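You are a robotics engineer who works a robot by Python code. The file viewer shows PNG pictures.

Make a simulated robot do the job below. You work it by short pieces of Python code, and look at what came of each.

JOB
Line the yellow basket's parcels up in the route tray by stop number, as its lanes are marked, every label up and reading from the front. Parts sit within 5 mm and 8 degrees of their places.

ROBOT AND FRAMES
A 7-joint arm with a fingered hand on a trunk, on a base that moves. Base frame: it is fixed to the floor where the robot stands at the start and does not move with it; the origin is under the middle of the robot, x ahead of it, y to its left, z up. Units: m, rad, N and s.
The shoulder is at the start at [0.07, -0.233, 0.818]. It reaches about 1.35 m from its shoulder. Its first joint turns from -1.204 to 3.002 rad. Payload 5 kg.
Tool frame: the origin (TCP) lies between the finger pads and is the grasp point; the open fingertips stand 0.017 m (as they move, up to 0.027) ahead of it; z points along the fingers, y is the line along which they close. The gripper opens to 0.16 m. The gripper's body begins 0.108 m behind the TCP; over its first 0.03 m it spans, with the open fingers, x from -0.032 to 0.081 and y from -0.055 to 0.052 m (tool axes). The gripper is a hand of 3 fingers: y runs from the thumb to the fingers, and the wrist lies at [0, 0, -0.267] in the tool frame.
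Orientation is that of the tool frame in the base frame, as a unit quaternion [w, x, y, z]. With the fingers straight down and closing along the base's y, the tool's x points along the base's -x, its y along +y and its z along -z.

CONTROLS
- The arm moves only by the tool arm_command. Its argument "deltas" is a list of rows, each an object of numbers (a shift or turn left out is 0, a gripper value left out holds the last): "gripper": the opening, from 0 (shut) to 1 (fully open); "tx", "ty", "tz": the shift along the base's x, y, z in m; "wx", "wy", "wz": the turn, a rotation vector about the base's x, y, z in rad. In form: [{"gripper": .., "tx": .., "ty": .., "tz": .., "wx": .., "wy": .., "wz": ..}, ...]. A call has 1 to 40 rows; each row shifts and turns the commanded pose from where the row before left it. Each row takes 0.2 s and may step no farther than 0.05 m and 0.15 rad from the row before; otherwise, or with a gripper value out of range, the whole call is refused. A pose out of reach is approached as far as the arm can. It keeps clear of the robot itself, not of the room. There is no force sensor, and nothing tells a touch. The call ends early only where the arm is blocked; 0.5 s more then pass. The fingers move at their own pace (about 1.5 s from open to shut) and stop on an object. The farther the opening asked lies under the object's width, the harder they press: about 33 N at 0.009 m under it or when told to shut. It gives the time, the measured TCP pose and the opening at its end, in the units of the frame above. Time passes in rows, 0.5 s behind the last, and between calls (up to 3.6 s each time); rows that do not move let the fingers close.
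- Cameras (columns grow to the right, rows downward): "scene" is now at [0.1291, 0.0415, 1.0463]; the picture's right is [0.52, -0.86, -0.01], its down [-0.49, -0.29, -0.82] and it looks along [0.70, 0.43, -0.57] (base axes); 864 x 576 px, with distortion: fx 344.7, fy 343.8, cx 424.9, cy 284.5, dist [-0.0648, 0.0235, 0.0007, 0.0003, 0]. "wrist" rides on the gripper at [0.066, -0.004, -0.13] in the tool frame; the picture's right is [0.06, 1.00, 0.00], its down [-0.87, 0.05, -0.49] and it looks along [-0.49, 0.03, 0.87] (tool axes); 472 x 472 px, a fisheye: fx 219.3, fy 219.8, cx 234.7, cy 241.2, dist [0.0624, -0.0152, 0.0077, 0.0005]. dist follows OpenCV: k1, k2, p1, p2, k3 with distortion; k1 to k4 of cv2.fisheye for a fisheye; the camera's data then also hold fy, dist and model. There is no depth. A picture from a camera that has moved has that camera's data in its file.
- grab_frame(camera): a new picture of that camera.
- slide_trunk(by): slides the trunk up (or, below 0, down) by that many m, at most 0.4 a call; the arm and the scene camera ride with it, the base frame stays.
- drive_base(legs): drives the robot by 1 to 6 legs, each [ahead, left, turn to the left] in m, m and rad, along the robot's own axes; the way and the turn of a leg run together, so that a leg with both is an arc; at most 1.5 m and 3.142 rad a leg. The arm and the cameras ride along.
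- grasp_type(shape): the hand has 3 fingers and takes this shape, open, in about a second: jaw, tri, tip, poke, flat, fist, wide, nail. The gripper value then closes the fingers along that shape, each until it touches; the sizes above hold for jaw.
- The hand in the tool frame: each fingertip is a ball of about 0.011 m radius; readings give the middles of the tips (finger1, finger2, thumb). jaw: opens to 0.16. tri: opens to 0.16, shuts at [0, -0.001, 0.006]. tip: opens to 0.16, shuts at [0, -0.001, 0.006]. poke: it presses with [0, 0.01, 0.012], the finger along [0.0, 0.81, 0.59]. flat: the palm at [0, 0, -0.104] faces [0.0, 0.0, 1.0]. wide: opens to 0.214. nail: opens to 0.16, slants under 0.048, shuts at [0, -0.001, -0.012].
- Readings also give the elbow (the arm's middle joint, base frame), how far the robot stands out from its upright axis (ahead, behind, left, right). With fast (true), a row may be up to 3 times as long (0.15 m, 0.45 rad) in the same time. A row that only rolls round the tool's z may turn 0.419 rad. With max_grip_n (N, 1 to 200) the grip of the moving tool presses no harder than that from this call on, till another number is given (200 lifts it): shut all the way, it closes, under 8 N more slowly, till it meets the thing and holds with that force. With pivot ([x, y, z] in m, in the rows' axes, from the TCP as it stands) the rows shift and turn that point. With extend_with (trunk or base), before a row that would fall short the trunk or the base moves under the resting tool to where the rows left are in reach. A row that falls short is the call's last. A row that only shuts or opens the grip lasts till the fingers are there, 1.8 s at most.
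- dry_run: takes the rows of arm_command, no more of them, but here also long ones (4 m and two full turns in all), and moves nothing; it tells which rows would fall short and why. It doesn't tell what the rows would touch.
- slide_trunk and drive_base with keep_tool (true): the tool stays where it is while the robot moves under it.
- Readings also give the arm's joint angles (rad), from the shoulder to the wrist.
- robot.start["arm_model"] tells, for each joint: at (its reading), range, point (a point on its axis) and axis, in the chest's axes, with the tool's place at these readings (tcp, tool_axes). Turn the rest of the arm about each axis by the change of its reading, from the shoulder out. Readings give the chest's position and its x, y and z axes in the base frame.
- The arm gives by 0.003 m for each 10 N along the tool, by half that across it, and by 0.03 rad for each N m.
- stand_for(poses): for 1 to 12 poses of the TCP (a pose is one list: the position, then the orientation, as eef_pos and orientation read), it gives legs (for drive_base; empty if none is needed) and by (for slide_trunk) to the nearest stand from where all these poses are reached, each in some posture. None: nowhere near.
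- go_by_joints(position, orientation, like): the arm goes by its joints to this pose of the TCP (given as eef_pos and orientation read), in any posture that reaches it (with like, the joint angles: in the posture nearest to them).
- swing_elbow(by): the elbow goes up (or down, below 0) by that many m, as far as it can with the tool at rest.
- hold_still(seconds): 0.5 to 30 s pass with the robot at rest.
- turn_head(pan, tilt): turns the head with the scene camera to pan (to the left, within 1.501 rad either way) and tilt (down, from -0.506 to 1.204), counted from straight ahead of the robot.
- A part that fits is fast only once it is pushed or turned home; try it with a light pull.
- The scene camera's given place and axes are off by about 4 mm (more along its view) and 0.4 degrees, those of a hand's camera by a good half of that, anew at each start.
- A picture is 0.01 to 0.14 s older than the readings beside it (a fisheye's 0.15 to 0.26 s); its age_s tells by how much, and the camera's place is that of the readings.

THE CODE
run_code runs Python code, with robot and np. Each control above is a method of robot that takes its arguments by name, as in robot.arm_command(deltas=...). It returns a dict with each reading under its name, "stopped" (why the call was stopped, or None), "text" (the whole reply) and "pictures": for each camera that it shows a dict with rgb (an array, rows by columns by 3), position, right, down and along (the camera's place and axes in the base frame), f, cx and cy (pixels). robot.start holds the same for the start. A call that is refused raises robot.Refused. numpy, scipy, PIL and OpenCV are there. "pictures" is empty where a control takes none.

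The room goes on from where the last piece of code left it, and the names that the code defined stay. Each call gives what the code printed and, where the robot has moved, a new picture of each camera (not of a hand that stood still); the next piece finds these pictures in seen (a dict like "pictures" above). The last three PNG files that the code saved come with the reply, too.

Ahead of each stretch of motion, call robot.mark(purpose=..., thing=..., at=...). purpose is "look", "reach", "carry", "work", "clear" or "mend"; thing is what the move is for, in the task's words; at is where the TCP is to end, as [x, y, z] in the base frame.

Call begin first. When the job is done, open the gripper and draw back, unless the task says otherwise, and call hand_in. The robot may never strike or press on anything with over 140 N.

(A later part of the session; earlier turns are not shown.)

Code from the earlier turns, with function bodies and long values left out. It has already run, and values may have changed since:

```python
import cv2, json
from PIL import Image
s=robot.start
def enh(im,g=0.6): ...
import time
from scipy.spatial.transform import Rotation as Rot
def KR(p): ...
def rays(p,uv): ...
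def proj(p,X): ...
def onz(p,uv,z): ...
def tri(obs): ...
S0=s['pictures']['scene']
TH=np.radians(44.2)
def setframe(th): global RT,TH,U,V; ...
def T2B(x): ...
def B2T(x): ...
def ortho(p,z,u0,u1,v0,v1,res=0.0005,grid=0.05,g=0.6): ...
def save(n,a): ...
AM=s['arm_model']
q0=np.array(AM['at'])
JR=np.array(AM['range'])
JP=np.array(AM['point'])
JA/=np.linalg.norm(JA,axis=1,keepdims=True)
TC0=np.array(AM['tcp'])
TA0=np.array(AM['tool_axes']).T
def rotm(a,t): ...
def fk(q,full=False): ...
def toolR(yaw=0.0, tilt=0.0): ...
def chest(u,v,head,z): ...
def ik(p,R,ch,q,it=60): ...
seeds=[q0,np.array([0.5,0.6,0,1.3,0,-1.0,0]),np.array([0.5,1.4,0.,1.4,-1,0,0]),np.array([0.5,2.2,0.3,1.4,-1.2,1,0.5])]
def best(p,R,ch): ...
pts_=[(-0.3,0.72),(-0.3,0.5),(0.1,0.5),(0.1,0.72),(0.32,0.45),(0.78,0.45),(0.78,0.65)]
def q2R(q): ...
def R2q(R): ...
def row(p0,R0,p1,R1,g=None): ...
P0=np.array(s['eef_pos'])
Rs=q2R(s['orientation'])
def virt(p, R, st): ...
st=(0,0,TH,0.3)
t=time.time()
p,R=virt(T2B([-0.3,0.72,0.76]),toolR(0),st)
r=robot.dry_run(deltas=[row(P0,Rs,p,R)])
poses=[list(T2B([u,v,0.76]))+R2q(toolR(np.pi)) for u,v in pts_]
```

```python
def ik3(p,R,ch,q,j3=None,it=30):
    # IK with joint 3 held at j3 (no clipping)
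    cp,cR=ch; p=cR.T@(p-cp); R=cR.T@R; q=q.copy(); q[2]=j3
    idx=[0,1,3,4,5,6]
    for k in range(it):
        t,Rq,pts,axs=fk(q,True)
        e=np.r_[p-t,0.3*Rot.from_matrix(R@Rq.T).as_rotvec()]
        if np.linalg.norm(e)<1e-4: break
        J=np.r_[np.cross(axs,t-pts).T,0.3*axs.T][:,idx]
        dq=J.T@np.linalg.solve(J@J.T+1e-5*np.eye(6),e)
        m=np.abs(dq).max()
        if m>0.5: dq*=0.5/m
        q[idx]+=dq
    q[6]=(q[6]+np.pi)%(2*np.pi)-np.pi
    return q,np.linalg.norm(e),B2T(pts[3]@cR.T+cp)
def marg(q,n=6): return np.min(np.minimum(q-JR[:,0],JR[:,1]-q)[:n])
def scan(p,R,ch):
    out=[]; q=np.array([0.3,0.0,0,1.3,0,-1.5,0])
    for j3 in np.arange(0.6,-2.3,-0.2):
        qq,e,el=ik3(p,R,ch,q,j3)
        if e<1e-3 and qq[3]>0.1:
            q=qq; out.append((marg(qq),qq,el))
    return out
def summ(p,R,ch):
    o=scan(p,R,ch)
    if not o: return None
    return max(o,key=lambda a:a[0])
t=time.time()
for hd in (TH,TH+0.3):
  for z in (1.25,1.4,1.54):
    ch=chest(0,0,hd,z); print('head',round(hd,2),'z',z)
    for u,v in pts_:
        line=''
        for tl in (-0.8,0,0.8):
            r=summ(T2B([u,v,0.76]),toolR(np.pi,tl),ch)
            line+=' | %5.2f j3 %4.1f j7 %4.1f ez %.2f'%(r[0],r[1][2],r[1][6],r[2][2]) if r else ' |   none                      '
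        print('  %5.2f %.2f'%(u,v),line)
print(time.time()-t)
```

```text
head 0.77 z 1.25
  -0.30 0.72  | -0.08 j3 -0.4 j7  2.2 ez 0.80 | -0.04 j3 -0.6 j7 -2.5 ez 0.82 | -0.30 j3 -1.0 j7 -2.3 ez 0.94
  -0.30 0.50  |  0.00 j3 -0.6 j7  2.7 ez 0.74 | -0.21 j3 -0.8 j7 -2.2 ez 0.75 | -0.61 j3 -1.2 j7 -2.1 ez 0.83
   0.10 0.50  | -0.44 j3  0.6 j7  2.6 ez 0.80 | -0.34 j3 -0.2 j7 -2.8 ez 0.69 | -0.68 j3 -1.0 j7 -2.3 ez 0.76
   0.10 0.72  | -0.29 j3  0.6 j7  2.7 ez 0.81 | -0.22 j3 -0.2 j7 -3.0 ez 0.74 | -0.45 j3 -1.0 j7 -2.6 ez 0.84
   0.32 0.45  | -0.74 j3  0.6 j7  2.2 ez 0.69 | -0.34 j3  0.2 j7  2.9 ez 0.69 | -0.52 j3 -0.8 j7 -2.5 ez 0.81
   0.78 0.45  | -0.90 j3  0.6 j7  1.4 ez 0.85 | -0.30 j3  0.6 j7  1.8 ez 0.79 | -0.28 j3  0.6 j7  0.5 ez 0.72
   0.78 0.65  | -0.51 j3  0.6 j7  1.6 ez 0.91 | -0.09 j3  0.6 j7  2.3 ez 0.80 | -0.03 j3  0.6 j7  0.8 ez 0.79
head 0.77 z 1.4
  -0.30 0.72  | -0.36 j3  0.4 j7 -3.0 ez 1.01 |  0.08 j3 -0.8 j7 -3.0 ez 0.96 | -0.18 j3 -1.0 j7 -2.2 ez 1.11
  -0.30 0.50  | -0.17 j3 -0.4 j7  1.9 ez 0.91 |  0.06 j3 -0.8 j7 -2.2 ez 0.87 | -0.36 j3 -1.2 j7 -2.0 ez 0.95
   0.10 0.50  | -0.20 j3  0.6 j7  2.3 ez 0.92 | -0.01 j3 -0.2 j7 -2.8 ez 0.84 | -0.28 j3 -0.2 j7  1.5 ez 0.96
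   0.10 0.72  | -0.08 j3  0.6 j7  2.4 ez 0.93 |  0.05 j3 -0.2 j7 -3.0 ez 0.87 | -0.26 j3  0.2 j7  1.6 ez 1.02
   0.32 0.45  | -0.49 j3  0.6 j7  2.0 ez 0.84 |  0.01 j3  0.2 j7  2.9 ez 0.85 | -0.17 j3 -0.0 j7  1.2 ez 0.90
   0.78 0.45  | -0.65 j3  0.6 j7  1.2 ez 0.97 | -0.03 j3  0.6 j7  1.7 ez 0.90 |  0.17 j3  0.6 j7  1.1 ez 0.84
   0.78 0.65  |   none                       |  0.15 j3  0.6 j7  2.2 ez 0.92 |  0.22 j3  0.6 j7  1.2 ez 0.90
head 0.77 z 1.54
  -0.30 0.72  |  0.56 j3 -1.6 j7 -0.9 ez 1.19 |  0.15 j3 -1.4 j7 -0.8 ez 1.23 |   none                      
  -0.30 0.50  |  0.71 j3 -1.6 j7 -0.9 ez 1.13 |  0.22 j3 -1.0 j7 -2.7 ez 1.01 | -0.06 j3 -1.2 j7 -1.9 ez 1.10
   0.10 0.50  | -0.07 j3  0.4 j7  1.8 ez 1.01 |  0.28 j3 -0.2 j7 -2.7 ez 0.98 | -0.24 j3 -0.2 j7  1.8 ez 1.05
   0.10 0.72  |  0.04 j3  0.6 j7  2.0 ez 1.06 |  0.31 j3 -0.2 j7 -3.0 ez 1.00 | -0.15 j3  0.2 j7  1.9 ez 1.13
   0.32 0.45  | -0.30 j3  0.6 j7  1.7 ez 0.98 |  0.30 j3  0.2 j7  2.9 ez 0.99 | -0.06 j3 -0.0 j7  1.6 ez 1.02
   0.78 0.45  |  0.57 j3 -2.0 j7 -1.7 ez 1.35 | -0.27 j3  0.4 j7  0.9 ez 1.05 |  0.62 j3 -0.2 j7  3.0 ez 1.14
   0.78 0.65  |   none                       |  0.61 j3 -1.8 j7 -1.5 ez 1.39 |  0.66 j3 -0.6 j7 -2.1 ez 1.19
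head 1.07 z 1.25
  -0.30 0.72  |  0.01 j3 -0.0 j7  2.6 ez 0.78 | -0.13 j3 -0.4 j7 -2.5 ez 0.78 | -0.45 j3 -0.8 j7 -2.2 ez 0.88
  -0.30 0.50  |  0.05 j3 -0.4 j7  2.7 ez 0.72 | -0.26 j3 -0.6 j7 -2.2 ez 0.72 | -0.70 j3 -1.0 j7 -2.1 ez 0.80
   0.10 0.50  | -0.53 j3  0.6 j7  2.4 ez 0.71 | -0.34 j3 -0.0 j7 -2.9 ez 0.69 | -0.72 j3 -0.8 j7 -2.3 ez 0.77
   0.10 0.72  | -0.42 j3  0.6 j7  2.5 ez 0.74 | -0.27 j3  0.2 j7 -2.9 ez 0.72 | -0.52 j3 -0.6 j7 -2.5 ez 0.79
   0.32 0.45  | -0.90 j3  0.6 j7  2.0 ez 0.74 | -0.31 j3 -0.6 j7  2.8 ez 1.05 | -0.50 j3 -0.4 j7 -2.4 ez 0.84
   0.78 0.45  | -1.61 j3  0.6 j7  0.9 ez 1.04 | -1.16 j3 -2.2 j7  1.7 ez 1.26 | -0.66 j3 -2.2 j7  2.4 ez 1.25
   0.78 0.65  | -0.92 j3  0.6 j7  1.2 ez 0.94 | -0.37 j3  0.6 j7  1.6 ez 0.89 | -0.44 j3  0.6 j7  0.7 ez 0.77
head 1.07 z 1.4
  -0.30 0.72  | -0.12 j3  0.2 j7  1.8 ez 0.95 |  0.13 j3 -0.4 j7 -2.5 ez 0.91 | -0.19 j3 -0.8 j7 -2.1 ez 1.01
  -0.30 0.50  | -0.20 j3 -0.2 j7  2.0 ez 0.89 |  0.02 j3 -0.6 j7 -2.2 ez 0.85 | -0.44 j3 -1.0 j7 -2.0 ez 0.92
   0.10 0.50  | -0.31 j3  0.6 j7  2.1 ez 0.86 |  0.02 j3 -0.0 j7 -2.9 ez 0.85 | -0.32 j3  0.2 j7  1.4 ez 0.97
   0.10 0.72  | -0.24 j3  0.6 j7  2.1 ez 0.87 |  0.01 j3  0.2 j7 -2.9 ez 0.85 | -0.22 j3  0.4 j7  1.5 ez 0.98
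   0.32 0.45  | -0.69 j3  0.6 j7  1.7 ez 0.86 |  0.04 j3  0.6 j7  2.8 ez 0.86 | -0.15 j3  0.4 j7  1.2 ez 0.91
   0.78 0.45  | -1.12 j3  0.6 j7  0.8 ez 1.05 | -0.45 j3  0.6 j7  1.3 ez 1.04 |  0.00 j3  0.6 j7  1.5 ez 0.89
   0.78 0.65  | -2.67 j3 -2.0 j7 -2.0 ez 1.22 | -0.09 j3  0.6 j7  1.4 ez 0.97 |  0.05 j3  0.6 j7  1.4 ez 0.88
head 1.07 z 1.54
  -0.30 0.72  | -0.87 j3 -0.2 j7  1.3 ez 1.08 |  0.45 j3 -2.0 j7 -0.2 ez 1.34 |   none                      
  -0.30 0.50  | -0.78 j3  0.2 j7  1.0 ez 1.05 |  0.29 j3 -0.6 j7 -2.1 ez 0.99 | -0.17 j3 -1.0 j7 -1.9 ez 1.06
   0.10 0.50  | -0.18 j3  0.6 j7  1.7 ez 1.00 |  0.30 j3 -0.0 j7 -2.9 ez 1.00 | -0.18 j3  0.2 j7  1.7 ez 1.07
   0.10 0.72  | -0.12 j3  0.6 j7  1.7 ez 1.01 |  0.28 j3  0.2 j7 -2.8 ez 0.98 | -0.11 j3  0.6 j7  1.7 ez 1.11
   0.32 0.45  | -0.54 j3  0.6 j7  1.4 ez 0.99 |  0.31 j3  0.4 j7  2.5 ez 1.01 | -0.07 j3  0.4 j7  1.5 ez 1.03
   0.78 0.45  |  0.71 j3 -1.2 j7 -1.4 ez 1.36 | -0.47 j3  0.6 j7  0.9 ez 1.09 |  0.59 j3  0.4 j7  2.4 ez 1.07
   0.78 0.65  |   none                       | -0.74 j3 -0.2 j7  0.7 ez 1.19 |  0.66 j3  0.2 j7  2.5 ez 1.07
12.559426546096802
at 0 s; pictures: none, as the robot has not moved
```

```python
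SH=np.array([0.0679,-0.2297,0.0017]); E0=np.array([0.0378,0,-0.5615]); W50=np.array([0,0,-0.9858]); L56=0.0942; L6T=0.267
T0=np.array([[0,1,0],[1,0,0],[0,0,-1.]]).T
def RX(a):
    a=np.asarray(a,float);c,s_=np.cos(a),np.sin(a);o=np.zeros(a.shape+(3,3));o[...,0,0]=1;o[...,1,1]=c;o[...,2,2]=c;o[...,1,2]=-s_;o[...,2,1]=s_;return o
def RY(a):
    a=np.asarray(a,float);c,s_=np.cos(a),np.sin(a);o=np.zeros(a.shape+(3,3));o[...,1,1]=1;o[...,0,0]=c;o[...,2,2]=c;o[...,0,2]=s_;o[...,2,0]=-s_;return o
def RZ(a):
    a=np.asarray(a,float);c,s_=np.cos(a),np.sin(a);o=np.zeros(a.shape+(3,3));o[...,2,2]=1;o[...,0,0]=c;o[...,1,1]=c;o[...,0,1]=-s_;o[...,1,0]=s_;return o
q4t=np.linspace(0.17,3.0,600); s4t=(E0-W50)+(RY(q4t)@(-E0)); d4t=np.linalg.norm(s4t,axis=1)
print(d4t[:3],np.all(np.diff(d4t)<0))
Q7=np.linspace(-np.pi,np.pi,181)[:-1]; Q6=np.linspace(-2.4,2.4,61)
def allik(p,R,ch):
    cp,cR=ch; p=cR.T@(p-cp)-SH; R=cR.T@R
    W6=p-L6T*R[:,2]; R6=(R@T0.T)@RZ(Q7)
    s6=np.einsum('nji,j->ni',R6,-W6)
    def F(s6,q6):
        s5=np.einsum('...ij,...j->...i',RY(-q6),s6)-np.array([0,0,L56])
        d=np.linalg.norm(s5,axis=-1)
        f=s5[...,0]-np.interp(-d,-d4t,s4t[:,0])
        return np.where((d<d4t[0])&(d>d4t[-1]),f,np.nan),s5,d
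    f,_,_=F(s6[:,None,:],np.broadcast_to(Q6,(len(Q7),len(Q6))))
    i,j=np.nonzero(f[:,:-1]*f[:,1:]<0)
    if len(i)==0: return np.zeros((0,7)),np.zeros((0,3))
    q6=Q6[j]+(Q6[1]-Q6[0])*f[i,j]/(f[i,j]-f[i,j+1]); q7=Q7[i]
    _,s5,d=F(s6[i],q6); q4=np.interp(-d,-d4t,q4t); sz=np.interp(-d,-d4t,s4t[:,2])
    sg=np.sign(sz); q5=np.arctan2(-s5[:,1]*sg,s5[:,2]*sg)
    R3=R6[i]@RY(q6)@RX(q5)@RY(q4)
    # R3=RY(-q1)RX(-q2)RZ(-q3)
    e=Rot.from_matrix(R3).as_euler('YXZ'); a=-e
    b=np.c_[a[:,0]+np.pi,np.pi-a[:,1],a[:,2]+np.pi]; b=(b+np.pi)%(2*np.pi)-np.pi
    rest=np.c_[q4,q5,q6,q7]; el=B2T((R3@E0+SH)@cR.T+cp)
    return np.r_[np.c_[a,rest],np.c_[b,rest]],np.r_[el,el]
def margs(Q): return np.minimum(Q-JR[:,0],JR[:,1]-Q)
ch=chest(0,0,TH,1.3); p=T2B([-0.3,0.5,0.76]); R=toolR(np.pi)
Q,EL=allik(p,R,ch); m=margs(Q).min(1)
for k in np.nonzero(m>0)[0][::4]: 
    t,Rq=fk(Q[k]); print(Q[k].round(2),EL[k].round(2),round(m[k],2),np.linalg.norm(ch[1]@t+ch[0]-p).round(4))
def bestq(p,R,ch,n=6,branch=0):
    Q,EL=allik(p,R,ch)
    if len(Q)==0: return None
    m=margs(Q)[:,:n].min(1); ok=(Q[:,1]<1.5) if branch==0 else (Q[:,1]>1.6)
    m=np.where(ok&(EL[:,2]>0.92),m,-9); k=np.argmax(m); return m[k],Q[k],EL[k]
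for hd in (TH-0.3,TH,TH+0.3):
  for z in (1.1,1.25,1.4,1.54):
    ch=chest(0,0,hd,z); print('head',round(hd,2),'z',z)
    for u,v in pts_:
        line=''
        for tl in (-0.8,0,0.8):
            r=bestq(T2B([u,v,0.76]),toolR(np.pi,tl),ch)
            line+=' | %5.2f j2 %4.1f j7 %4.1f ez %.2f'%(r[0],r[1][1],r[1][6],r[2][2]) if r else ' |   none                      '
        print('  %5.2f %.2f'%(u,v),line)
```

```text
5 |  0.16 j2  1.0 j7  2.8 ez 0.93
   0.78 0.65  |  0.22 j2  0.7 j7  0.2 ez 1.11 |  0.37 j2 -0.0 j7 -0.0 ez 1.32 |  0.17 j2  0.8 j7  2.7 ez 0.92
head 0.47 z 1.4
  -0.30 0.72  |  0.31 j2 -0.1 j7 -0.8 ez 1.11 | -0.13 j2 -0.5 j7 -2.5 ez 0.99 |   none                      
  -0.30 0.50  |  0.49 j2  0.1 j7 -0.8 ez 1.00 | -0.01 j2 -0.3 j7 -3.0 ez 0.92 | -0.26 j2 -0.6 j7 -2.1 ez 0.99
   0.10 0.50  |  0.62 j2  0.7 j7 -0.9 ez 1.13 |  0.41 j2  0.2 j7 -0.1 ez 1.33 | -0.07 j2 -0.5 j7  0.2 ez 1.33
   0.10 0.72  |  0.78 j2  0.4 j7 -0.9 ez 1.20 |  0.45 j2  0.1 j7 -0.5 ez 1.35 | -0.10 j2 -0.5 j7 -0.3 ez 1.29
   0.32 0.45  |  0.66 j2  1.0 j7 -1.2 ez 1.23 |  0.39 j2  0.7 j7 -0.5 ez 1.31 | -0.04 j2 -0.2 j7  0.3 ez 1.36
   0.78 0.45  |  0.36 j2  0.9 j7 -2.0 ez 1.29 |  0.47 j2  1.1 j7 -1.5 ez 1.35 |  0.38 j2  0.8 j7 -3.0 ez 1.02
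   0.78 0.65  |  0.13 j2  0.4 j7  2.2 ez 1.14 |  0.46 j2  0.8 j7 -1.5 ez 1.34 |  0.42 j2  0.6 j7  2.4 ez 1.00
head 0.47 z 1.54
  -0.30 0.72  |  0.21 j2 -0.2 j7 -1.0 ez 1.20 | -0.13 j2 -0.5 j7 -2.1 ez 1.15 |   none                      
  -0.30 0.50  |  0.47 j2  0.1 j7 -1.0 ez 1.09 |  0.10 j2 -0.3 j7 -2.4 ez 1.02 | -0.29 j2 -0.7 j7 -2.1 ez 1.17
   0.10 0.50  |  0.83 j2  0.6 j7 -1.1 ez 1.22 |  0.42 j2  0.2 j7 -0.4 ez 1.32 | -0.08 j2 -0.4 j7  0.1 ez 1.33
   0.10 0.72  |  0.74 j2  0.3 j7 -1.1 ez 1.25 |  0.45 j2  0.0 j7 -0.7 ez 1.35 |  0.12 j2 -0.1 j7 -2.4 ez 1.10
   0.32 0.45  |  0.83 j2  0.9 j7 -1.3 ez 1.30 |  0.51 j2  0.6 j7 -0.7 ez 1.35 | -0.01 j2 -0.1 j7  0.1 ez 1.35
   0.78 0.45  |  0.27 j2  0.7 j7 -1.8 ez 1.29 |  0.61 j2  1.0 j7 -1.5 ez 1.41 |  0.62 j2  0.7 j7  2.7 ez 1.10
   0.78 0.65  |   none                       |  0.58 j2  0.3 j7 -3.0 ez 1.12 |  0.71 j2  0.6 j7 -2.1 ez 1.20
head 0.77 z 1.1
  -0.30 0.72  |  0.72 j2  0.3 j7 -0.2 ez 1.03 |  0.22 j2 -0.2 j7  0.0 ez 1.25 | -0.33 j2 -0.7 j7  2.4 ez 1.11
  -0.30 0.50  |  0.36 j2  0.3 j7  0.0 ez 0.97 |  0.22 j2 -0.2 j7  0.5 ez 1.26 | -0.33 j2 -0.7 j7  3.0 ez 1.21
   0.10 0.50  |  0.12 j2  1.2 j7 -0.4 ez 1.12 |  0.11 j2  0.4 j7  0.2 ez 1.41 |  0.13 j2 -0.3 j7  0.4 ez 1.39
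   0.10 0.72  |  0.60 j2  1.0 j7 -0.5 ez 1.07 |  0.38 j2  0.4 j7 -0.2 ez 1.31 |  0.05 j2 -0.2 j7 -0.1 ez 1.33
   0.32 0.45  |  0.20 j2  1.5 j7 -0.8 ez 1.04 | -0.27 j2 -0.7 j7 -0.2 ez 1.26 |   none                      
   0.78 0.45  |  0.26 j2  1.0 j7 -0.2 ez 1.30 |  0.57 j2  0.3 j7 -0.7 ez 1.38 |  0.29 j2 -0.1 j7 -0.3 ez 1.29
   0.78 0.65  | -0.03 j2  1.2 j7  0.7 ez 1.09 |  0.49 j2  0.2 j7 -0.2 ez 1.31 |  0.29 j2 -0.1 j7 -0.2 ez 1.28
head 0.77 z 1.25
  -0.30 0.72  |  0.70 j2  0.3 j7 -0.5 ez 1.05 |  0.22 j2 -0.2 j7 -0.1 ez 1.25 | -0.30 j2 -0.5 j7 -2.3 ez 0.94
  -0.30 0.50  |  0.49 j2  0.3 j7 -0.3 ez 0.94 |  0.19 j2 -0.2 j7  0.4 ez 1.28 | -0.47 j2 -0.9 j7 -0.0 ez 1.27
   0.10 0.50  |  0.28 j2  1.0 j7 -0.7 ez 0.97 |  0.21 j2  0.5 j7  0.1 ez 1.31 |  0.11 j2 -0.3 j7  0.5 ez 1.37
   0.10 0.72  |  0.72 j2  0.9 j7 -0.7 ez 1.14 |  0.39 j2  0.5 j7 -0.2 ez 1.32 |  0.05 j2 -0.2 j7 -0.1 ez 1.34
   0.32 0.45  |  0.35 j2  1.3 j7 -1.0 ez 1.09 | -0.01 j2  0.9 j7 -0.3 ez 1.37 |  0.01 j2  0.1 j7  0.5 ez 1.34
   0.78 0.45  |  0.11 j2  1.5 j7 -2.0 ez 1.24 |  0.50 j2  0.3 j7 -0.6 ez 1.36 |  0.31 j2 -0.1 j7 -0.0 ez 1.26
   0.78 0.65  |  0.10 j2  1.1 j7  0.4 ez 1.14 |  0.44 j2  0.3 j7 -0.2 ez 1.33 |  0.28 j2 -0.1 j7  0.0 ez 1.28
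head 0.77 z 1.4
  -0.30 0.72  |  0.65 j2  0.2 j7 -0.7 ez 1.12 |  0.20 j2 -0.2 j7 -0.3 ez 1.26 | -0.17 j2 -0.6 j7 -2.2 ez 1.11
  -0.30 0.50  |  0.70 j2  0.3 j7 -0.7 ez 0.99 |  0.20 j2 -0.2 j7  0.2 ez 1.27 | -0.36 j2 -0.4 j7 -2.1 ez 0.96
   0.10 0.50  |  0.50 j2  0.9 j7 -1.0 ez 1.08 |  0.39 j2  0.5 j7 -0.0 ez 1.33 |  0.03 j2 -0.2 j7  0.4 ez 1.34
   0.10 0.72  |  0.84 j2  0.8 j7 -0.9 ez 1.20 |  0.43 j2  0.4 j7 -0.3 ez 1.36 | -0.01 j2 -0.2 j7 -0.1 ez 1.35
   0.32 0.45  |  0.56 j2  1.3 j7 -1.2 ez 1.22 |  0.30 j2  1.0 j7 -0.5 ez 1.33 | -0.09 j2  0.2 j7  0.4 ez 1.30
   0.78 0.45  |  0.50 j2  1.3 j7 -1.9 ez 1.32 |  0.43 j2  1.5 j7 -1.5 ez 1.34 |  0.42 j2  0.8 j7 -2.9 ez 1.04
   0.78 0.65  |  0.32 j2  1.0 j7 -0.2 ez 1.19 |  0.48 j2  1.2 j7 -1.5 ez 1.35 |  0.39 j2  0.8 j7 -3.0 ez 1.01
head 0.77 z 1.54
  -0.30 0.72  |  0.56 j2  0.2 j7 -0.8 ez 1.20 |  0.15 j2 -0.2 j7 -0.8 ez 1.22 |   none                      
  -0.30 0.50  |  0.71 j2  0.3 j7 -0.9 ez 1.11 |  0.23 j2 -0.2 j7 -0.1 ez 1.26 | -0.06 j2 -0.4 j7 -2.0 ez 1.10
   0.10 0.50  |  0.76 j2  0.9 j7 -1.2 ez 1.20 |  0.48 j2  0.5 j7 -0.3 ez 1.33 | -0.03 j2 -0.3 j7  0.3 ez 1.36
   0.10 0.72  |  0.90 j2  0.7 j7 -1.0 ez 1.27 |  0.51 j2  0.4 j7 -0.5 ez 1.37 |  0.02 j2  0.1 j7 -2.4 ez 1.07
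   0.32 0.45  |  0.81 j2  1.2 j7 -1.3 ez 1.31 |  0.54 j2  1.0 j7 -0.7 ez 1.35 | -0.03 j2 -0.4 j7  1.5 ez 1.03
   0.78 0.45  |  0.62 j2  1.1 j7 -1.8 ez 1.33 |  0.76 j2  1.4 j7 -1.5 ez 1.44 |  0.65 j2  0.7 j7  2.7 ez 1.11
   0.78 0.65  |   none                       |  0.65 j2  1.1 j7 -1.5 ez 1.40 |  0.68 j2  0.6 j7  2.6 ez 1.08
head 1.07 z 1.1
  -0.30 0.72  |  0.62 j2  0.7 j7 -0.2 ez 1.00 |  0.40 j2  0.1 j7  0.2 ez 1.31 | -0.27 j2 -0.6 j7 -0.5 ez 1.18
  -0.30 0.50  |  0.21 j2  0.6 j7  0.1 ez 1.02 |  0.44 j2  0.0 j7  0.7 ez 1.36 | -0.12 j2 -0.5 j7  0.2 ez 1.29
   0.10 0.50  |   none                       | -0.05 j2  0.9 j7  0.3 ez 1.26 | -0.02 j2  0.2 j7  0.6 ez 1.31
   0.10 0.72  |  0.47 j2  1.3 j7 -0.6 ez 1.01 |  0.23 j2  0.9 j7 -0.1 ez 1.25 | -0.04 j2  0.1 j7  0.0 ez 1.35
   0.32 0.45  |  0.14 j2  0.6 j7 -0.7 ez 1.43 | -0.12 j2  0.4 j7 -0.3 ez 1.54 | -0.11 j2  0.4 j7  0.6 ez 1.34
   0.78 0.45  |  0.08 j2  1.2 j7 -0.2 ez 1.29 |  0.58 j2  0.6 j7 -0.8 ez 1.37 |  0.26 j2  0.1 j7 -0.2 ez 0.96
   0.78 0.65  |  0.15 j2  1.4 j7  0.2 ez 1.18 |  0.63 j2  0.6 j7 -0.4 ez 1.35 |  0.55 j2  0.1 j7 -0.2 ez 1.22
head 1.07 z 1.25
  -0.30 0.72  |  0.73 j2  0.7 j7 -0.4 ez 1.06 |  0.43 j2  0.1 j7  0.1 ez 1.33 | -0.31 j2 -0.6 j7  2.6 ez 1.17
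  -0.30 0.50  |  0.35 j2  0.6 j7 -0.3 ez 0.92 |  0.41 j2  0.0 j7  0.6 ez 1.37 | -0.11 j2 -0.5 j7  0.2 ez 1.29
   0.10 0.50  |  0.17 j2  1.1 j7 -0.8 ez 0.98 | -0.07 j2  1.0 j7  0.2 ez 1.14 |  0.04 j2  0.1 j7  0.6 ez 1.32
   0.10 0.72  |  0.59 j2  1.2 j7 -0.8 ez 1.08 |  0.31 j2  0.8 j7 -0.2 ez 1.33 |  0.01 j2  0.2 j7  0.1 ez 1.34
   0.32 0.45  |  0.25 j2  1.1 j7 -0.9 ez 1.44 | -0.32 j2 -0.4 j7  2.8 ez 0.97 | -0.20 j2 -0.6 j7  0.7 ez 1.32
   0.78 0.45  |  0.30 j2  1.3 j7 -0.3 ez 1.33 |  0.60 j2  0.8 j7 -0.7 ez 1.41 |  0.39 j2  0.0 j7  0.2 ez 0.94
   0.78 0.65  |  0.12 j2  1.4 j7  0.2 ez 1.18 |  0.52 j2  0.6 j7 -0.3 ez 1.35 |  0.52 j2  0.1 j7  0.1 ez 1.18
head 1.07 z 1.4
  -0.30 0.72  |  0.92 j2  0.6 j7 -0.6 ez 1.15 |  0.43 j2  0.1 j7  0.0 ez 1.33 | -0.09 j2 -0.5 j7  2.2 ez 1.19
  -0.30 0.50  |  0.57 j2  0.5 j7 -0.8 ez 0.92 |  0.42 j2  0.0 j7  0.4 ez 1.34 | -0.16 j2 -0.6 j7  0.1 ez 1.30
   0.10 0.50  |  0.41 j2  0.9 j7 -1.1 ez 1.07 |  0.28 j2  0.9 j7  0.0 ez 1.28 | -0.01 j2  0.0 j7  0.6 ez 1.36
   0.10 0.72  |  0.78 j2  1.1 j7 -0.9 ez 1.20 |  0.44 j2  0.8 j7 -0.3 ez 1.34 |  0.03 j2  0.2 j7  0.0 ez 1.35
   0.32 0.45  |  0.31 j2  1.0 j7 -1.4 ez 1.17 |  0.21 j2  1.4 j7 -0.6 ez 1.32 | -0.10 j2  0.5 j7  0.6 ez 1.28
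   0.78 0.45  |  0.30 j2  1.4 j7 -2.1 ez 1.31 |  0.39 j2  0.7 j7 -0.5 ez 1.33 |  0.44 j2  0.1 j7  0.4 ez 1.11
   0.78 0.65  |  0.58 j2  1.4 j7 -1.3 ez 1.29 |  0.40 j2  1.4 j7 -1.6 ez 1.33 |  0.49 j2  0.1 j7  0.4 ez 1.18
head 1.07 z 1.54
  -0.30 0.72  |  0.90 j2  0.5 j7 -0.7 ez 1.21 |  0.47 j2  0.1 j7 -0.2 ez 1.36 |   none                      
  -0.30 0.50  |  0.82 j2  0.4 j7 -1.1 ez 1.04 |  0.45 j2  0.1 j7  0.2 ez 1.34 | -0.17 j2 -0.2 j7 -2.0 ez 1.06
   0.10 0.50  |  0.68 j2  0.9 j7 -1.3 ez 1.18 |  0.53 j2  0.8 j7 -0.2 ez 1.33 |  0.04 j2  0.1 j7  0.4 ez 1.35
   0.10 0.72  |  1.03 j2  1.0 j7 -1.0 ez 1.29 |  0.54 j2  0.7 j7 -0.5 ez 1.38 |  0.07 j2  0.1 j7 -0.1 ez 1.36
   0.32 0.45  |  0.75 j2  1.3 j7 -1.3 ez 1.38 |  0.47 j2  1.2 j7 -0.9 ez 1.31 |  0.04 j2  0.4 j7  0.4 ez 1.32
   0.78 0.45  |  0.71 j2  1.3 j7 -1.1 ez 1.36 |  0.33 j2  0.9 j7 -1.9 ez 1.30 |  0.62 j2  0.4 j7  2.5 ez 1.09
   0.78 0.65  |   none                       |  0.83 j2  1.4 j7 -1.4 ez 1.44 |  0.71 j2  0.9 j7 -2.0 ez 1.21
at 0 s; pictures: none, as the robot has not moved
```

```python
LOG=[]
def show(r,keys=('stopped','clock','eef_pos','orientation','grip_width','joint angles','elbow','robot x, y, heading','chest position','head pan, tilt')):
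    print({k:r.get(k) for k in keys if k in r})
robot.mark(purpose='reach',thing="the yellow basket's parcels",at=[0.589,-0.445,1.274])
r=robot.slide_trunk(by=0.3); show(r); LAST=r
g=robot.grab_frame(camera='scene'); S1=g['pictures']['scene']; print({k:v for k,v in S1.items() if k!='rgb'})
W1=robot.grab_frame(camera='wrist')['pictures']['wrist']
save('a.png',ortho(S1,0.76,-0.4,0.25,0.33,0.85))
save('b.png',ortho(S1,0.74,0.2,1.1,0.33,1.1,res=0.0007))
```

```text
{'stopped': None, 'clock': 4.1, 'eef_pos': [0.5895, -0.4461, 1.2729], 'orientation': [-0.001, -0.001, 1.0, 0.001], 'grip_width': 0.1597, 'joint angles': [-0.098, 2.562, 0.377, 1.778, -1.456, 0.991, 0.524], 'elbow': [0.1531, -0.5292, 1.5896], 'robot x, y, heading': [0.0013, -0.0042, -0.003], 'chest position': [0.003, -0.0053, 1.1168], 'head pan, tilt': [0.543, 0.604]}
{'position': array([0.13  , 0.0402, 1.3462]), 'right': array([ 0.516 , -0.8566, -0.0051]), 'down': array([-0.4891, -0.2897, -0.8227]), 'along': array([ 0.7032,  0.427 , -0.5685]), 'f': 344.7, 'cx': 424.9, 'cy': 284.5, 'fy': 343.8, 'dist': array([-0.0648,  0.0235,  0.0007,  0.0003,  0.    ]), 'model': 'radial', 'age_s': 0.027}
at 4 s; pictures: scene, wrist, a.png, b.png
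```

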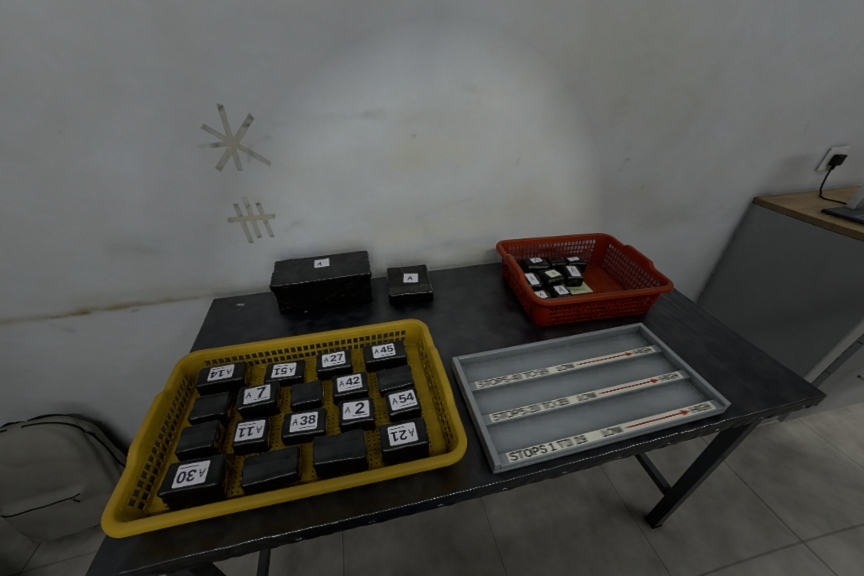

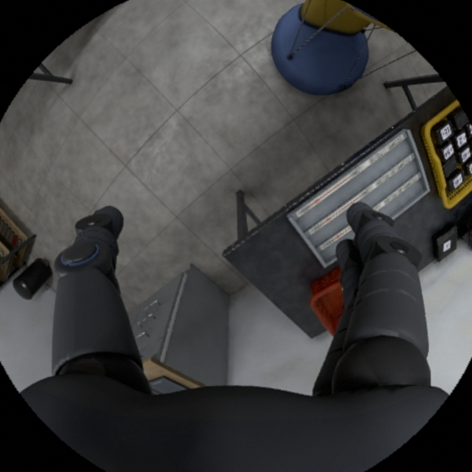

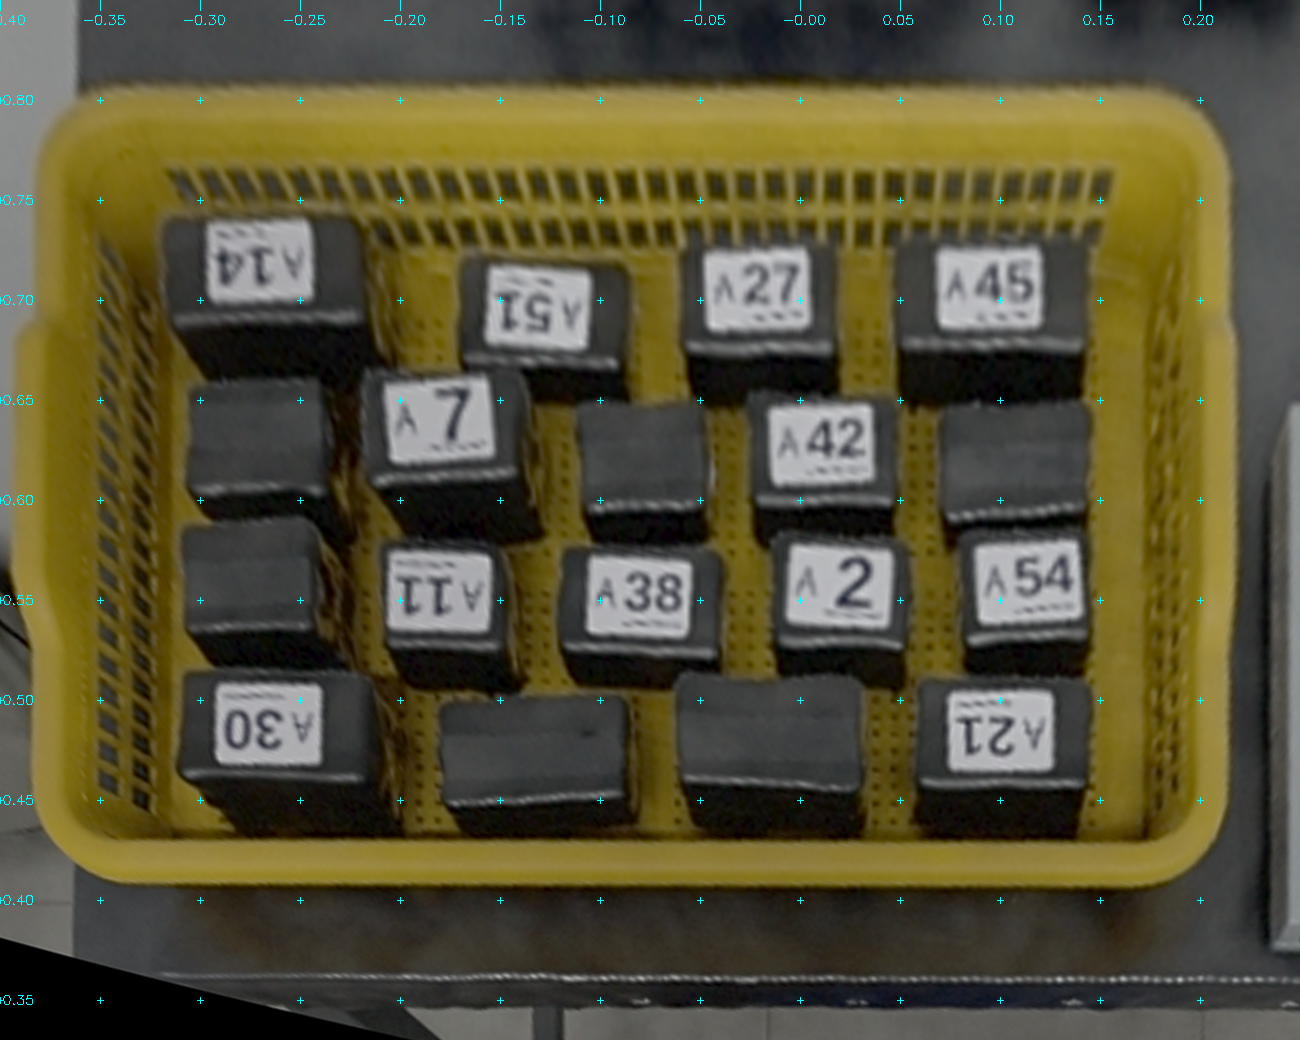

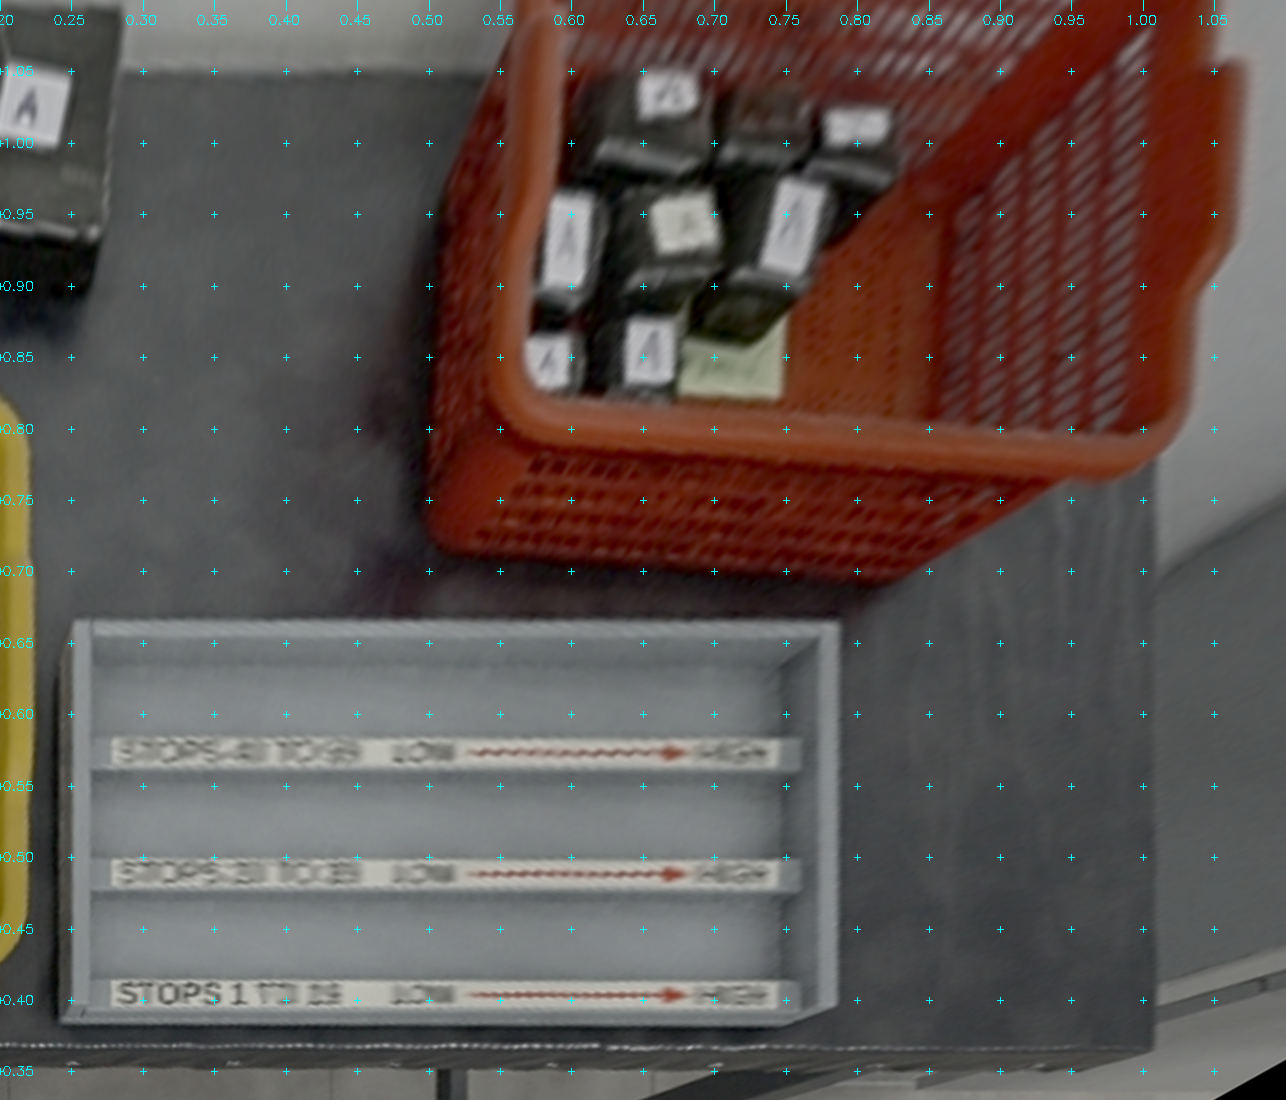

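```python
def o2px(p,uv,z): return proj(p,T2B([uv[0],uv[1],z]))[0]
def tri2(a,b,z): 
    X,e=tri([(S0,o2px(S0,a,z)),(S1,o2px(S1,b,z))]); return B2T(X),e
def labelfit(p,uv,z,half=0.045):
    res=0.0004
    o=ortho(p,z,uv[0]-half,uv[0]+half,uv[1]-half,uv[1]+half,res=res,grid=0,g=1.0).astype(float)
    gmin=o.min(2); hi=np.percentile(gmin,92); m=(gmin>0.62*hi).astype(np.uint8)
    m=cv2.morphologyEx(m,cv2.MORPH_CLOSE,np.ones((9,9),np.uint8))
    m=cv2.morphologyEx(m,cv2.MORPH_OPEN,np.ones((7,7),np.uint8))
    cs,_=cv2.findContours(m,cv2.RETR_EXTERNAL,cv2.CHAIN_APPROX_NONE)
    c=max(cs,key=cv2.contourArea); h=cv2.convexHull(c); M=cv2.moments(h)
    (x,y),(w,hh),a=cv2.minAreaRect(h)
    if a>45: a-=90; w,hh=hh,w
    if a<-45: a+=90; w,hh=hh,w
    return np.array([uv[0]-half+M['m10']/M['m00']*res,uv[1]+half-M['m01']/M['m00']*res]),w*res,hh*res,-a
def px(x,y): return (-0.4+x*0.0005,0.85-y*0.0005)
lab={14:((214,180),(260,262)),51:((524,264),(538,308)),27:((748,224),(757,289)),45:((993,217),(989,288)),7:((400,340),(439,420)),42:((816,392),(822,445)),
11:((413,548),(438,591)),38:((625,556),(639,597)),2:((835,532),(840,585)),54:((1035,520),(1029,583)),30:((214,664),(268,724)),21:((1006,676),(1001,730))}
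LAB={}
for n,(a,b) in lab.items():
    A=labelfit(S0,px(*a),0.76); B=labelfit(S1,px(*b),0.76)
    X,e=tri2(A[0],B[0],0.76); LAB[n]=X
    k=(S1['position'][2]-X[2])/(S1['position'][2]-0.76)
    print(n,X,e,'size',round(B[1]*k,4),round(B[2]*k,4),'yaw',round(A[3],1),round(B[3],1))
print('tray')
def p0(x,y): return (0.2+x*0.0005,0.85-y*0.0005)
def p1(x,y): return (0.2+x*0.0007,1.1-y*0.0007)
for n,a,b in [('strip1 left',(181,858),(111,994)),('strip1 right',(1173,858),(780,995)),('strip2 left',(181,680),(111,873)),('strip3 left',(181,500),(111,751)),('back left top',(133,281),(75,620)),('back right top',(1293,281),(840,621)),('front right top',(1290,860),(839,1005)),('floor back right',(1143,394),(779,668)),('front left foot',(90,926),(60,1024))]:
    print(n,*tri2(p0(*a),p1(*b),0.74))
print('rim front',tri2(px(800,806),px(800,863),0.76))
```

```text
14 [-0.251   0.6849  0.794 ] [array([ 0.1, -0. ]), array([-0.1,  0. ])] size 0.0494 0.0372 yaw 1.1 2.2
51 [-0.1242  0.6762  0.7806] [array([-0.1,  0. ]), array([ 0.1, -0. ])] size 0.0492 0.0373 yaw -3.7 -5.0
27 [-0.0176  0.6776  0.788 ] [array([ 0.1, -0. ]), array([-0.1,  0. ])] size 0.0494 0.0379 yaw 2.8 1.8
45 [0.0928 0.6758 0.7903] [array([ 0., -0.]), array([-0.,  0.])] size 0.0489 0.0373 yaw 1.5 0.6
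7 [-0.1648  0.6062  0.7981] [array([ 0.1, -0. ]), array([-0.1,  0. ])] size 0.0488 0.0373 yaw 3.9 4.8
42 [0.0127 0.6054 0.7862] [array([ 0.1, -0. ]), array([-0.1,  0. ])] size 0.0489 0.0369 yaw 2.6 1.5
11 [-0.1698  0.535   0.7863] [array([ 0.1, -0.1]), array([-0.1,  0.1])] size 0.0485 0.0372 yaw -1.8 -1.6
38 [-0.0749  0.5338  0.7843] [array([ 0.1, -0. ]), array([-0.1,  0. ])] size 0.0487 0.0368 yaw -2.8 -2.9
2 [0.0217 0.5345 0.7902] [array([ 0.1, -0. ]), array([-0.,  0.])] size 0.0486 0.0371 yaw -4.1 -3.1
54 [0.111  0.5336 0.7942] [array([ 0., -0.]), array([-0.,  0.])] size 0.0488 0.0371 yaw 2.9 3.2
30 [-0.2438  0.4631  0.7999] [array([ 0.2, -0.1]), array([-0.1,  0.1])] size 0.0485 0.0365 yaw -0.8 -0.0
21 [0.0977 0.4625 0.796 ] [array([ 0.1, -0. ]), array([-0.,  0.])] size 0.0484 0.0368 yaw -0.0 -0.0
tray
strip1 left [0.266  0.389  0.7727] [array([0.1, 0. ]), array([-0., -0.])]
strip1 right [0.7088 0.3886 0.7728] [array([0.3, 0.1]), array([-0.2, -0.1])]
strip2 left [0.2664 0.4694 0.772 ] [array([-0.1, -0. ]), array([0., 0.])]
strip3 left [0.2665 0.5505 0.7717] [array([-0.1, -0. ]), array([0.1, 0. ])]
back left top [0.2387 0.6283 0.7822] [array([0.4, 0. ]), array([-0.3, -0. ])]
back right top [0.7365 0.627  0.7829] [array([0.1, 0. ]), array([-0.1, -0. ])]
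front right top [0.736  0.3778 0.7826] [array([0.7, 0.2]), array([-0.4, -0.2])]
floor back right [0.7199 0.6139 0.7623] [array([0.2, 0.1]), array([-0.2, -0.1])]
front left foot [0.2394 0.3792 0.7491] [array([-0.1, -0. ]), array([0.1, 0. ])]
rim front (array([0.007 , 0.3965, 0.8042]), [array([-2.3,  0.6]), array([ 1.5, -0.6])])
at 4 s; pictures: none, as the robot has not moved
```

```python
def elbow_ok(EL,st):
    d=np.hypot(EL[:,0]-st[0],EL[:,1]-st[1]); return (EL[:,2]>0.93)&(d>0.27)
def bm(p,R,st,n=7):
    ch=chest(*st); Q,EL=allik(T2B(p),R,ch)
    if len(Q)==0: return -9,None,None
    m=margs(Q)[:,:n].min(1); m=np.where((Q[:,1]<1.45)&elbow_ok(EL,st),m,-9); k=np.argmax(m); return m[k],Q[k],EL[k]
# yaw y with tilt>0 points the tool along angle y+pi from +u, camera on top
t=time.time()
for nm,pos in (('A',(0.86,0.5,0.78)),('B',(0.33,0.74,0.78))):
  for bu in (0,0.15,0.3):
    for hd in (0,0.3,0.6):
      for z in (1.35,1.54):
        st=(bu,0.04,TH+hd,z)
        ms=np.array([bm(pos,toolR(np.radians(a)+np.pi,np.radians(63)),st)[0] for a in range(0,360,20)])
        both=np.minimum(ms[:9],ms[9:]); k=np.argmax(both)
        print(nm,bu,hd,z,'best dir',k*20,round(both[k],2),' '.join('%4.1f'%max(x,-1) for x in ms))
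print(time.time()-t)
```

```text
A 0 0 1.35 best dir 120 0.47  0.4  0.6  0.5  0.5  0.6  0.5  0.5  0.6  0.5  0.2 -0.0 -0.1 -0.2  0.0  0.4  0.5  0.4  0.3
A 0 0 1.54 best dir 120 0.5  0.6  0.8  0.7  0.7  0.8  0.7  0.8  0.5 -1.0 -1.0 -1.0 -1.0 -1.0 -1.0  0.1  0.5  0.5  0.4
A 0 0.3 1.35 best dir 100 0.38  0.5  0.4  0.4  0.4  0.4  0.4  0.3  0.2  0.3  0.1 -0.0  0.0 -0.0 -0.1  0.4  0.6  0.6  0.5
A 0 0.3 1.54 best dir 120 0.44  0.6  0.7  0.6  0.6  0.6  0.5  0.5  0.4 -1.0 -1.0 -1.0 -1.0 -1.0 -1.0  0.1  0.4  0.6  0.5
A 0 0.6 1.35 best dir 100 0.23  0.4  0.5  0.4  0.4  0.4  0.3  0.1  0.2  0.1 -1.0 -1.0 -1.0  0.2  0.2  0.2  0.5  0.6  0.6
A 0 0.6 1.54 best dir 120 0.3  0.5  0.8  0.7  0.5  0.6  0.4  0.3 -1.0 -1.0 -1.0 -1.0 -1.0 -1.0 -1.0  0.2  0.3  0.5  0.6
A 0.15 0 1.35 best dir 100 0.45  0.1  0.3  0.4  0.4  0.5  0.5  0.4  0.4  0.7  0.4  0.0  0.0 -0.1  0.1  0.4  0.3  0.2  0.1
A 0.15 0 1.54 best dir 120 0.41  0.3  0.5  0.7  0.6  0.6  0.6  0.6  0.9  0.7  0.5  0.3  0.1 -0.1 -0.2  0.1  0.4  0.3  0.2
A 0.15 0.3 1.35 best dir 100 0.4  0.3  0.3  0.4  0.4  0.4  0.4  0.3  0.2  0.1  0.0  0.1  0.1 -0.1  0.2  0.5  0.5  0.4  0.3
A 0.15 0.3 1.54 best dir 120 0.42  0.3  0.5  0.5  0.5  0.5  0.5  0.4  0.4  0.7  0.4  0.3  0.3  0.1  0.0  0.2  0.5  0.4  0.3
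A 0.15 0.6 1.35 best dir 100 0.33  0.4  0.4  0.3  0.2  0.3  0.3  0.2  0.1 -0.1  0.1  0.1  0.1  0.0  0.1  0.4  0.5  0.6  0.5
A 0.15 0.6 1.54 best dir 160 0.41  0.4  0.5  0.4  0.3  0.4  0.4  0.3  0.2  0.4  0.3  0.2  0.2  0.4  0.2  0.2  0.4  0.6  0.5
A 0.3 0 1.35 best dir 100 0.3 -0.1  0.0  0.2  0.3  0.3  0.4  0.5  0.4  0.5  0.6  0.3  0.0 -0.0  0.2  0.3  0.1  0.1 -0.1
A 0.3 0 1.54 best dir 100 0.28  0.0  0.3  0.6  0.6  0.5  0.6  0.6  0.8  1.1  0.8  0.4  0.0  0.0 -0.1  0.3  0.2  0.1  0.0
A 0.3 0.3 1.35 best dir 120 0.34  0.1  0.1  0.2  0.2  0.3  0.3  0.3  0.2  0.2  0.4  0.1  0.1  0.1  0.3  0.4  0.4  0.2  0.2
A 0.3 0.3 1.54 best dir 120 0.41  0.1  0.3  0.5  0.4  0.4  0.5  0.4  0.4  0.6  0.8  0.7  0.3  0.1  0.0  0.3  0.4  0.3  0.2
A 0.3 0.6 1.35 best dir 120 0.25  0.2  0.2  0.2  0.1  0.2  0.2  0.3  0.1  0.0 -0.1 -0.1  0.5  0.1  0.3  0.4  0.5  0.4  0.3
A 0.3 0.6 1.54 best dir 120 0.35  0.2  0.3  0.3  0.3  0.3  0.3  0.4  0.3  0.2  0.3  0.6  0.6  0.4  0.3  0.2  0.4  0.4  0.3
B 0 0 1.35 best dir 40 0.09 -0.1 -0.1  0.1  0.4  0.4  0.4  0.5  0.7  0.8  0.9  0.6  0.1 -0.0 -0.1  0.0  0.0 -0.1 -0.2
B 0 0 1.54 best dir 40 0.23 -0.0  0.1  0.3  0.6  0.8  0.8  0.9  0.9  1.0  0.9  0.5  0.2 -0.1 -1.0 -0.1  0.1  0.2 -0.0
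B 0 0.3 1.35 best dir 120 0.28 -0.1 -0.1  0.1  0.3  0.4  0.4  0.5  0.6  0.6  0.9  0.7  0.3  0.0 -0.1 -0.0  0.3  0.1  0.0
B 0 0.3 1.54 best dir 140 0.27  0.0  0.1  0.2  0.6  0.7  0.7  0.7  0.7  1.0  1.0  0.8  0.2  0.2 -0.0 -0.1  0.0  0.3  0.1
B 0 0.6 1.35 best dir 120 0.36  0.1  0.1  0.1  0.3  0.3  0.3  0.4  0.4  0.4  0.3  0.4  0.4 -0.1 -0.1  0.1  0.4  0.4  0.2
B 0 0.6 1.54 best dir 140 0.43  0.2  0.1  0.2  0.6  0.5  0.5  0.6  0.5  0.5  0.8  0.8  0.6  0.3  0.1 -0.1  0.1  0.4  0.3
B 0.15 0 1.35 best dir 60 0.07 -0.2 -0.2 -0.1  0.2  0.4  0.4  0.5  0.6  0.7  0.8  0.7  0.4  0.1 -0.0 -0.1 -0.1 -0.1 -0.2
B 0.15 0 1.54 best dir 40 0.15 -0.1 -0.0  0.1  0.3  0.7  0.8  0.8  0.9  0.9  1.0  0.7  0.2  0.1 -0.1 -0.1  0.0  0.1 -0.0
B 0.15 0.3 1.35 best dir 60 0.1 -0.1 -0.2 -0.1  0.1  0.3  0.3  0.4  0.5  0.6  0.8  0.8  0.5  0.2 -0.0 -0.1  0.1  0.0 -0.1
B 0.15 0.3 1.54 best dir 140 0.24 -0.1 -0.1  0.1  0.3  0.7  0.7  0.7  0.8  1.0  1.0  0.9  0.5  0.0  0.0 -0.1  0.0  0.2  0.0
B 0.15 0.6 1.35 best dir 140 0.24  0.0 -0.1 -0.1  0.1  0.2  0.3  0.3  0.5  0.5  0.5  0.6  0.6  0.2 -0.0  0.0  0.2  0.2  0.1
B 0.15 0.6 1.54 best dir 140 0.34  0.1  0.0  0.1  0.4  0.6  0.6  0.6  0.6  0.6  0.9  1.0  0.8  0.3  0.0 -0.0 -0.1  0.3  0.2
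B 0.3 0 1.35 best dir 60 0.04 -0.2 -0.2 -0.1  0.0  0.3  0.5  0.5  0.5  0.7  0.8  0.8  0.6  0.2 -0.0 -0.1 -0.2 -0.1 -0.2
B 0.3 0 1.54 best dir 60 0.07 -0.1 -0.1  0.1  0.2  0.5  0.8  0.8  0.9  1.0  0.9  0.8  0.5  0.1 -1.0 -1.0 -1.0 -1.0 -0.1
B 0.3 0.3 1.35 best dir 140 0.05 -0.2 -0.1 -0.1 -0.0  0.2  0.4  0.4  0.4  0.6  0.7  0.9  0.7  0.4 -0.0 -0.1 -0.0  0.0 -0.2
B 0.3 0.3 1.54 best dir 60 0.16 -0.1 -0.1 -0.0  0.2  0.5  0.7  0.7  0.8  0.9  1.0  0.9  0.7  0.2  0.1 -0.1 -0.0  0.1  0.1
B 0.3 0.6 1.35 best dir 140 0.18 -0.1 -0.2 -0.2 -0.1  0.1  0.3  0.3  0.4  0.5  0.6  0.8  0.8  0.5  0.2 -0.1  0.0  0.2  0.0
B 0.3 0.6 1.54 best dir 160 0.11 -0.0 -0.1 -0.0  0.1  0.5  0.7  0.7  0.7  0.8  1.0  1.0  0.9  0.5  0.0  0.0 -0.1  0.1  0.1
2.3643481731414795
at 4 s; pictures: none, as the robot has not moved
```

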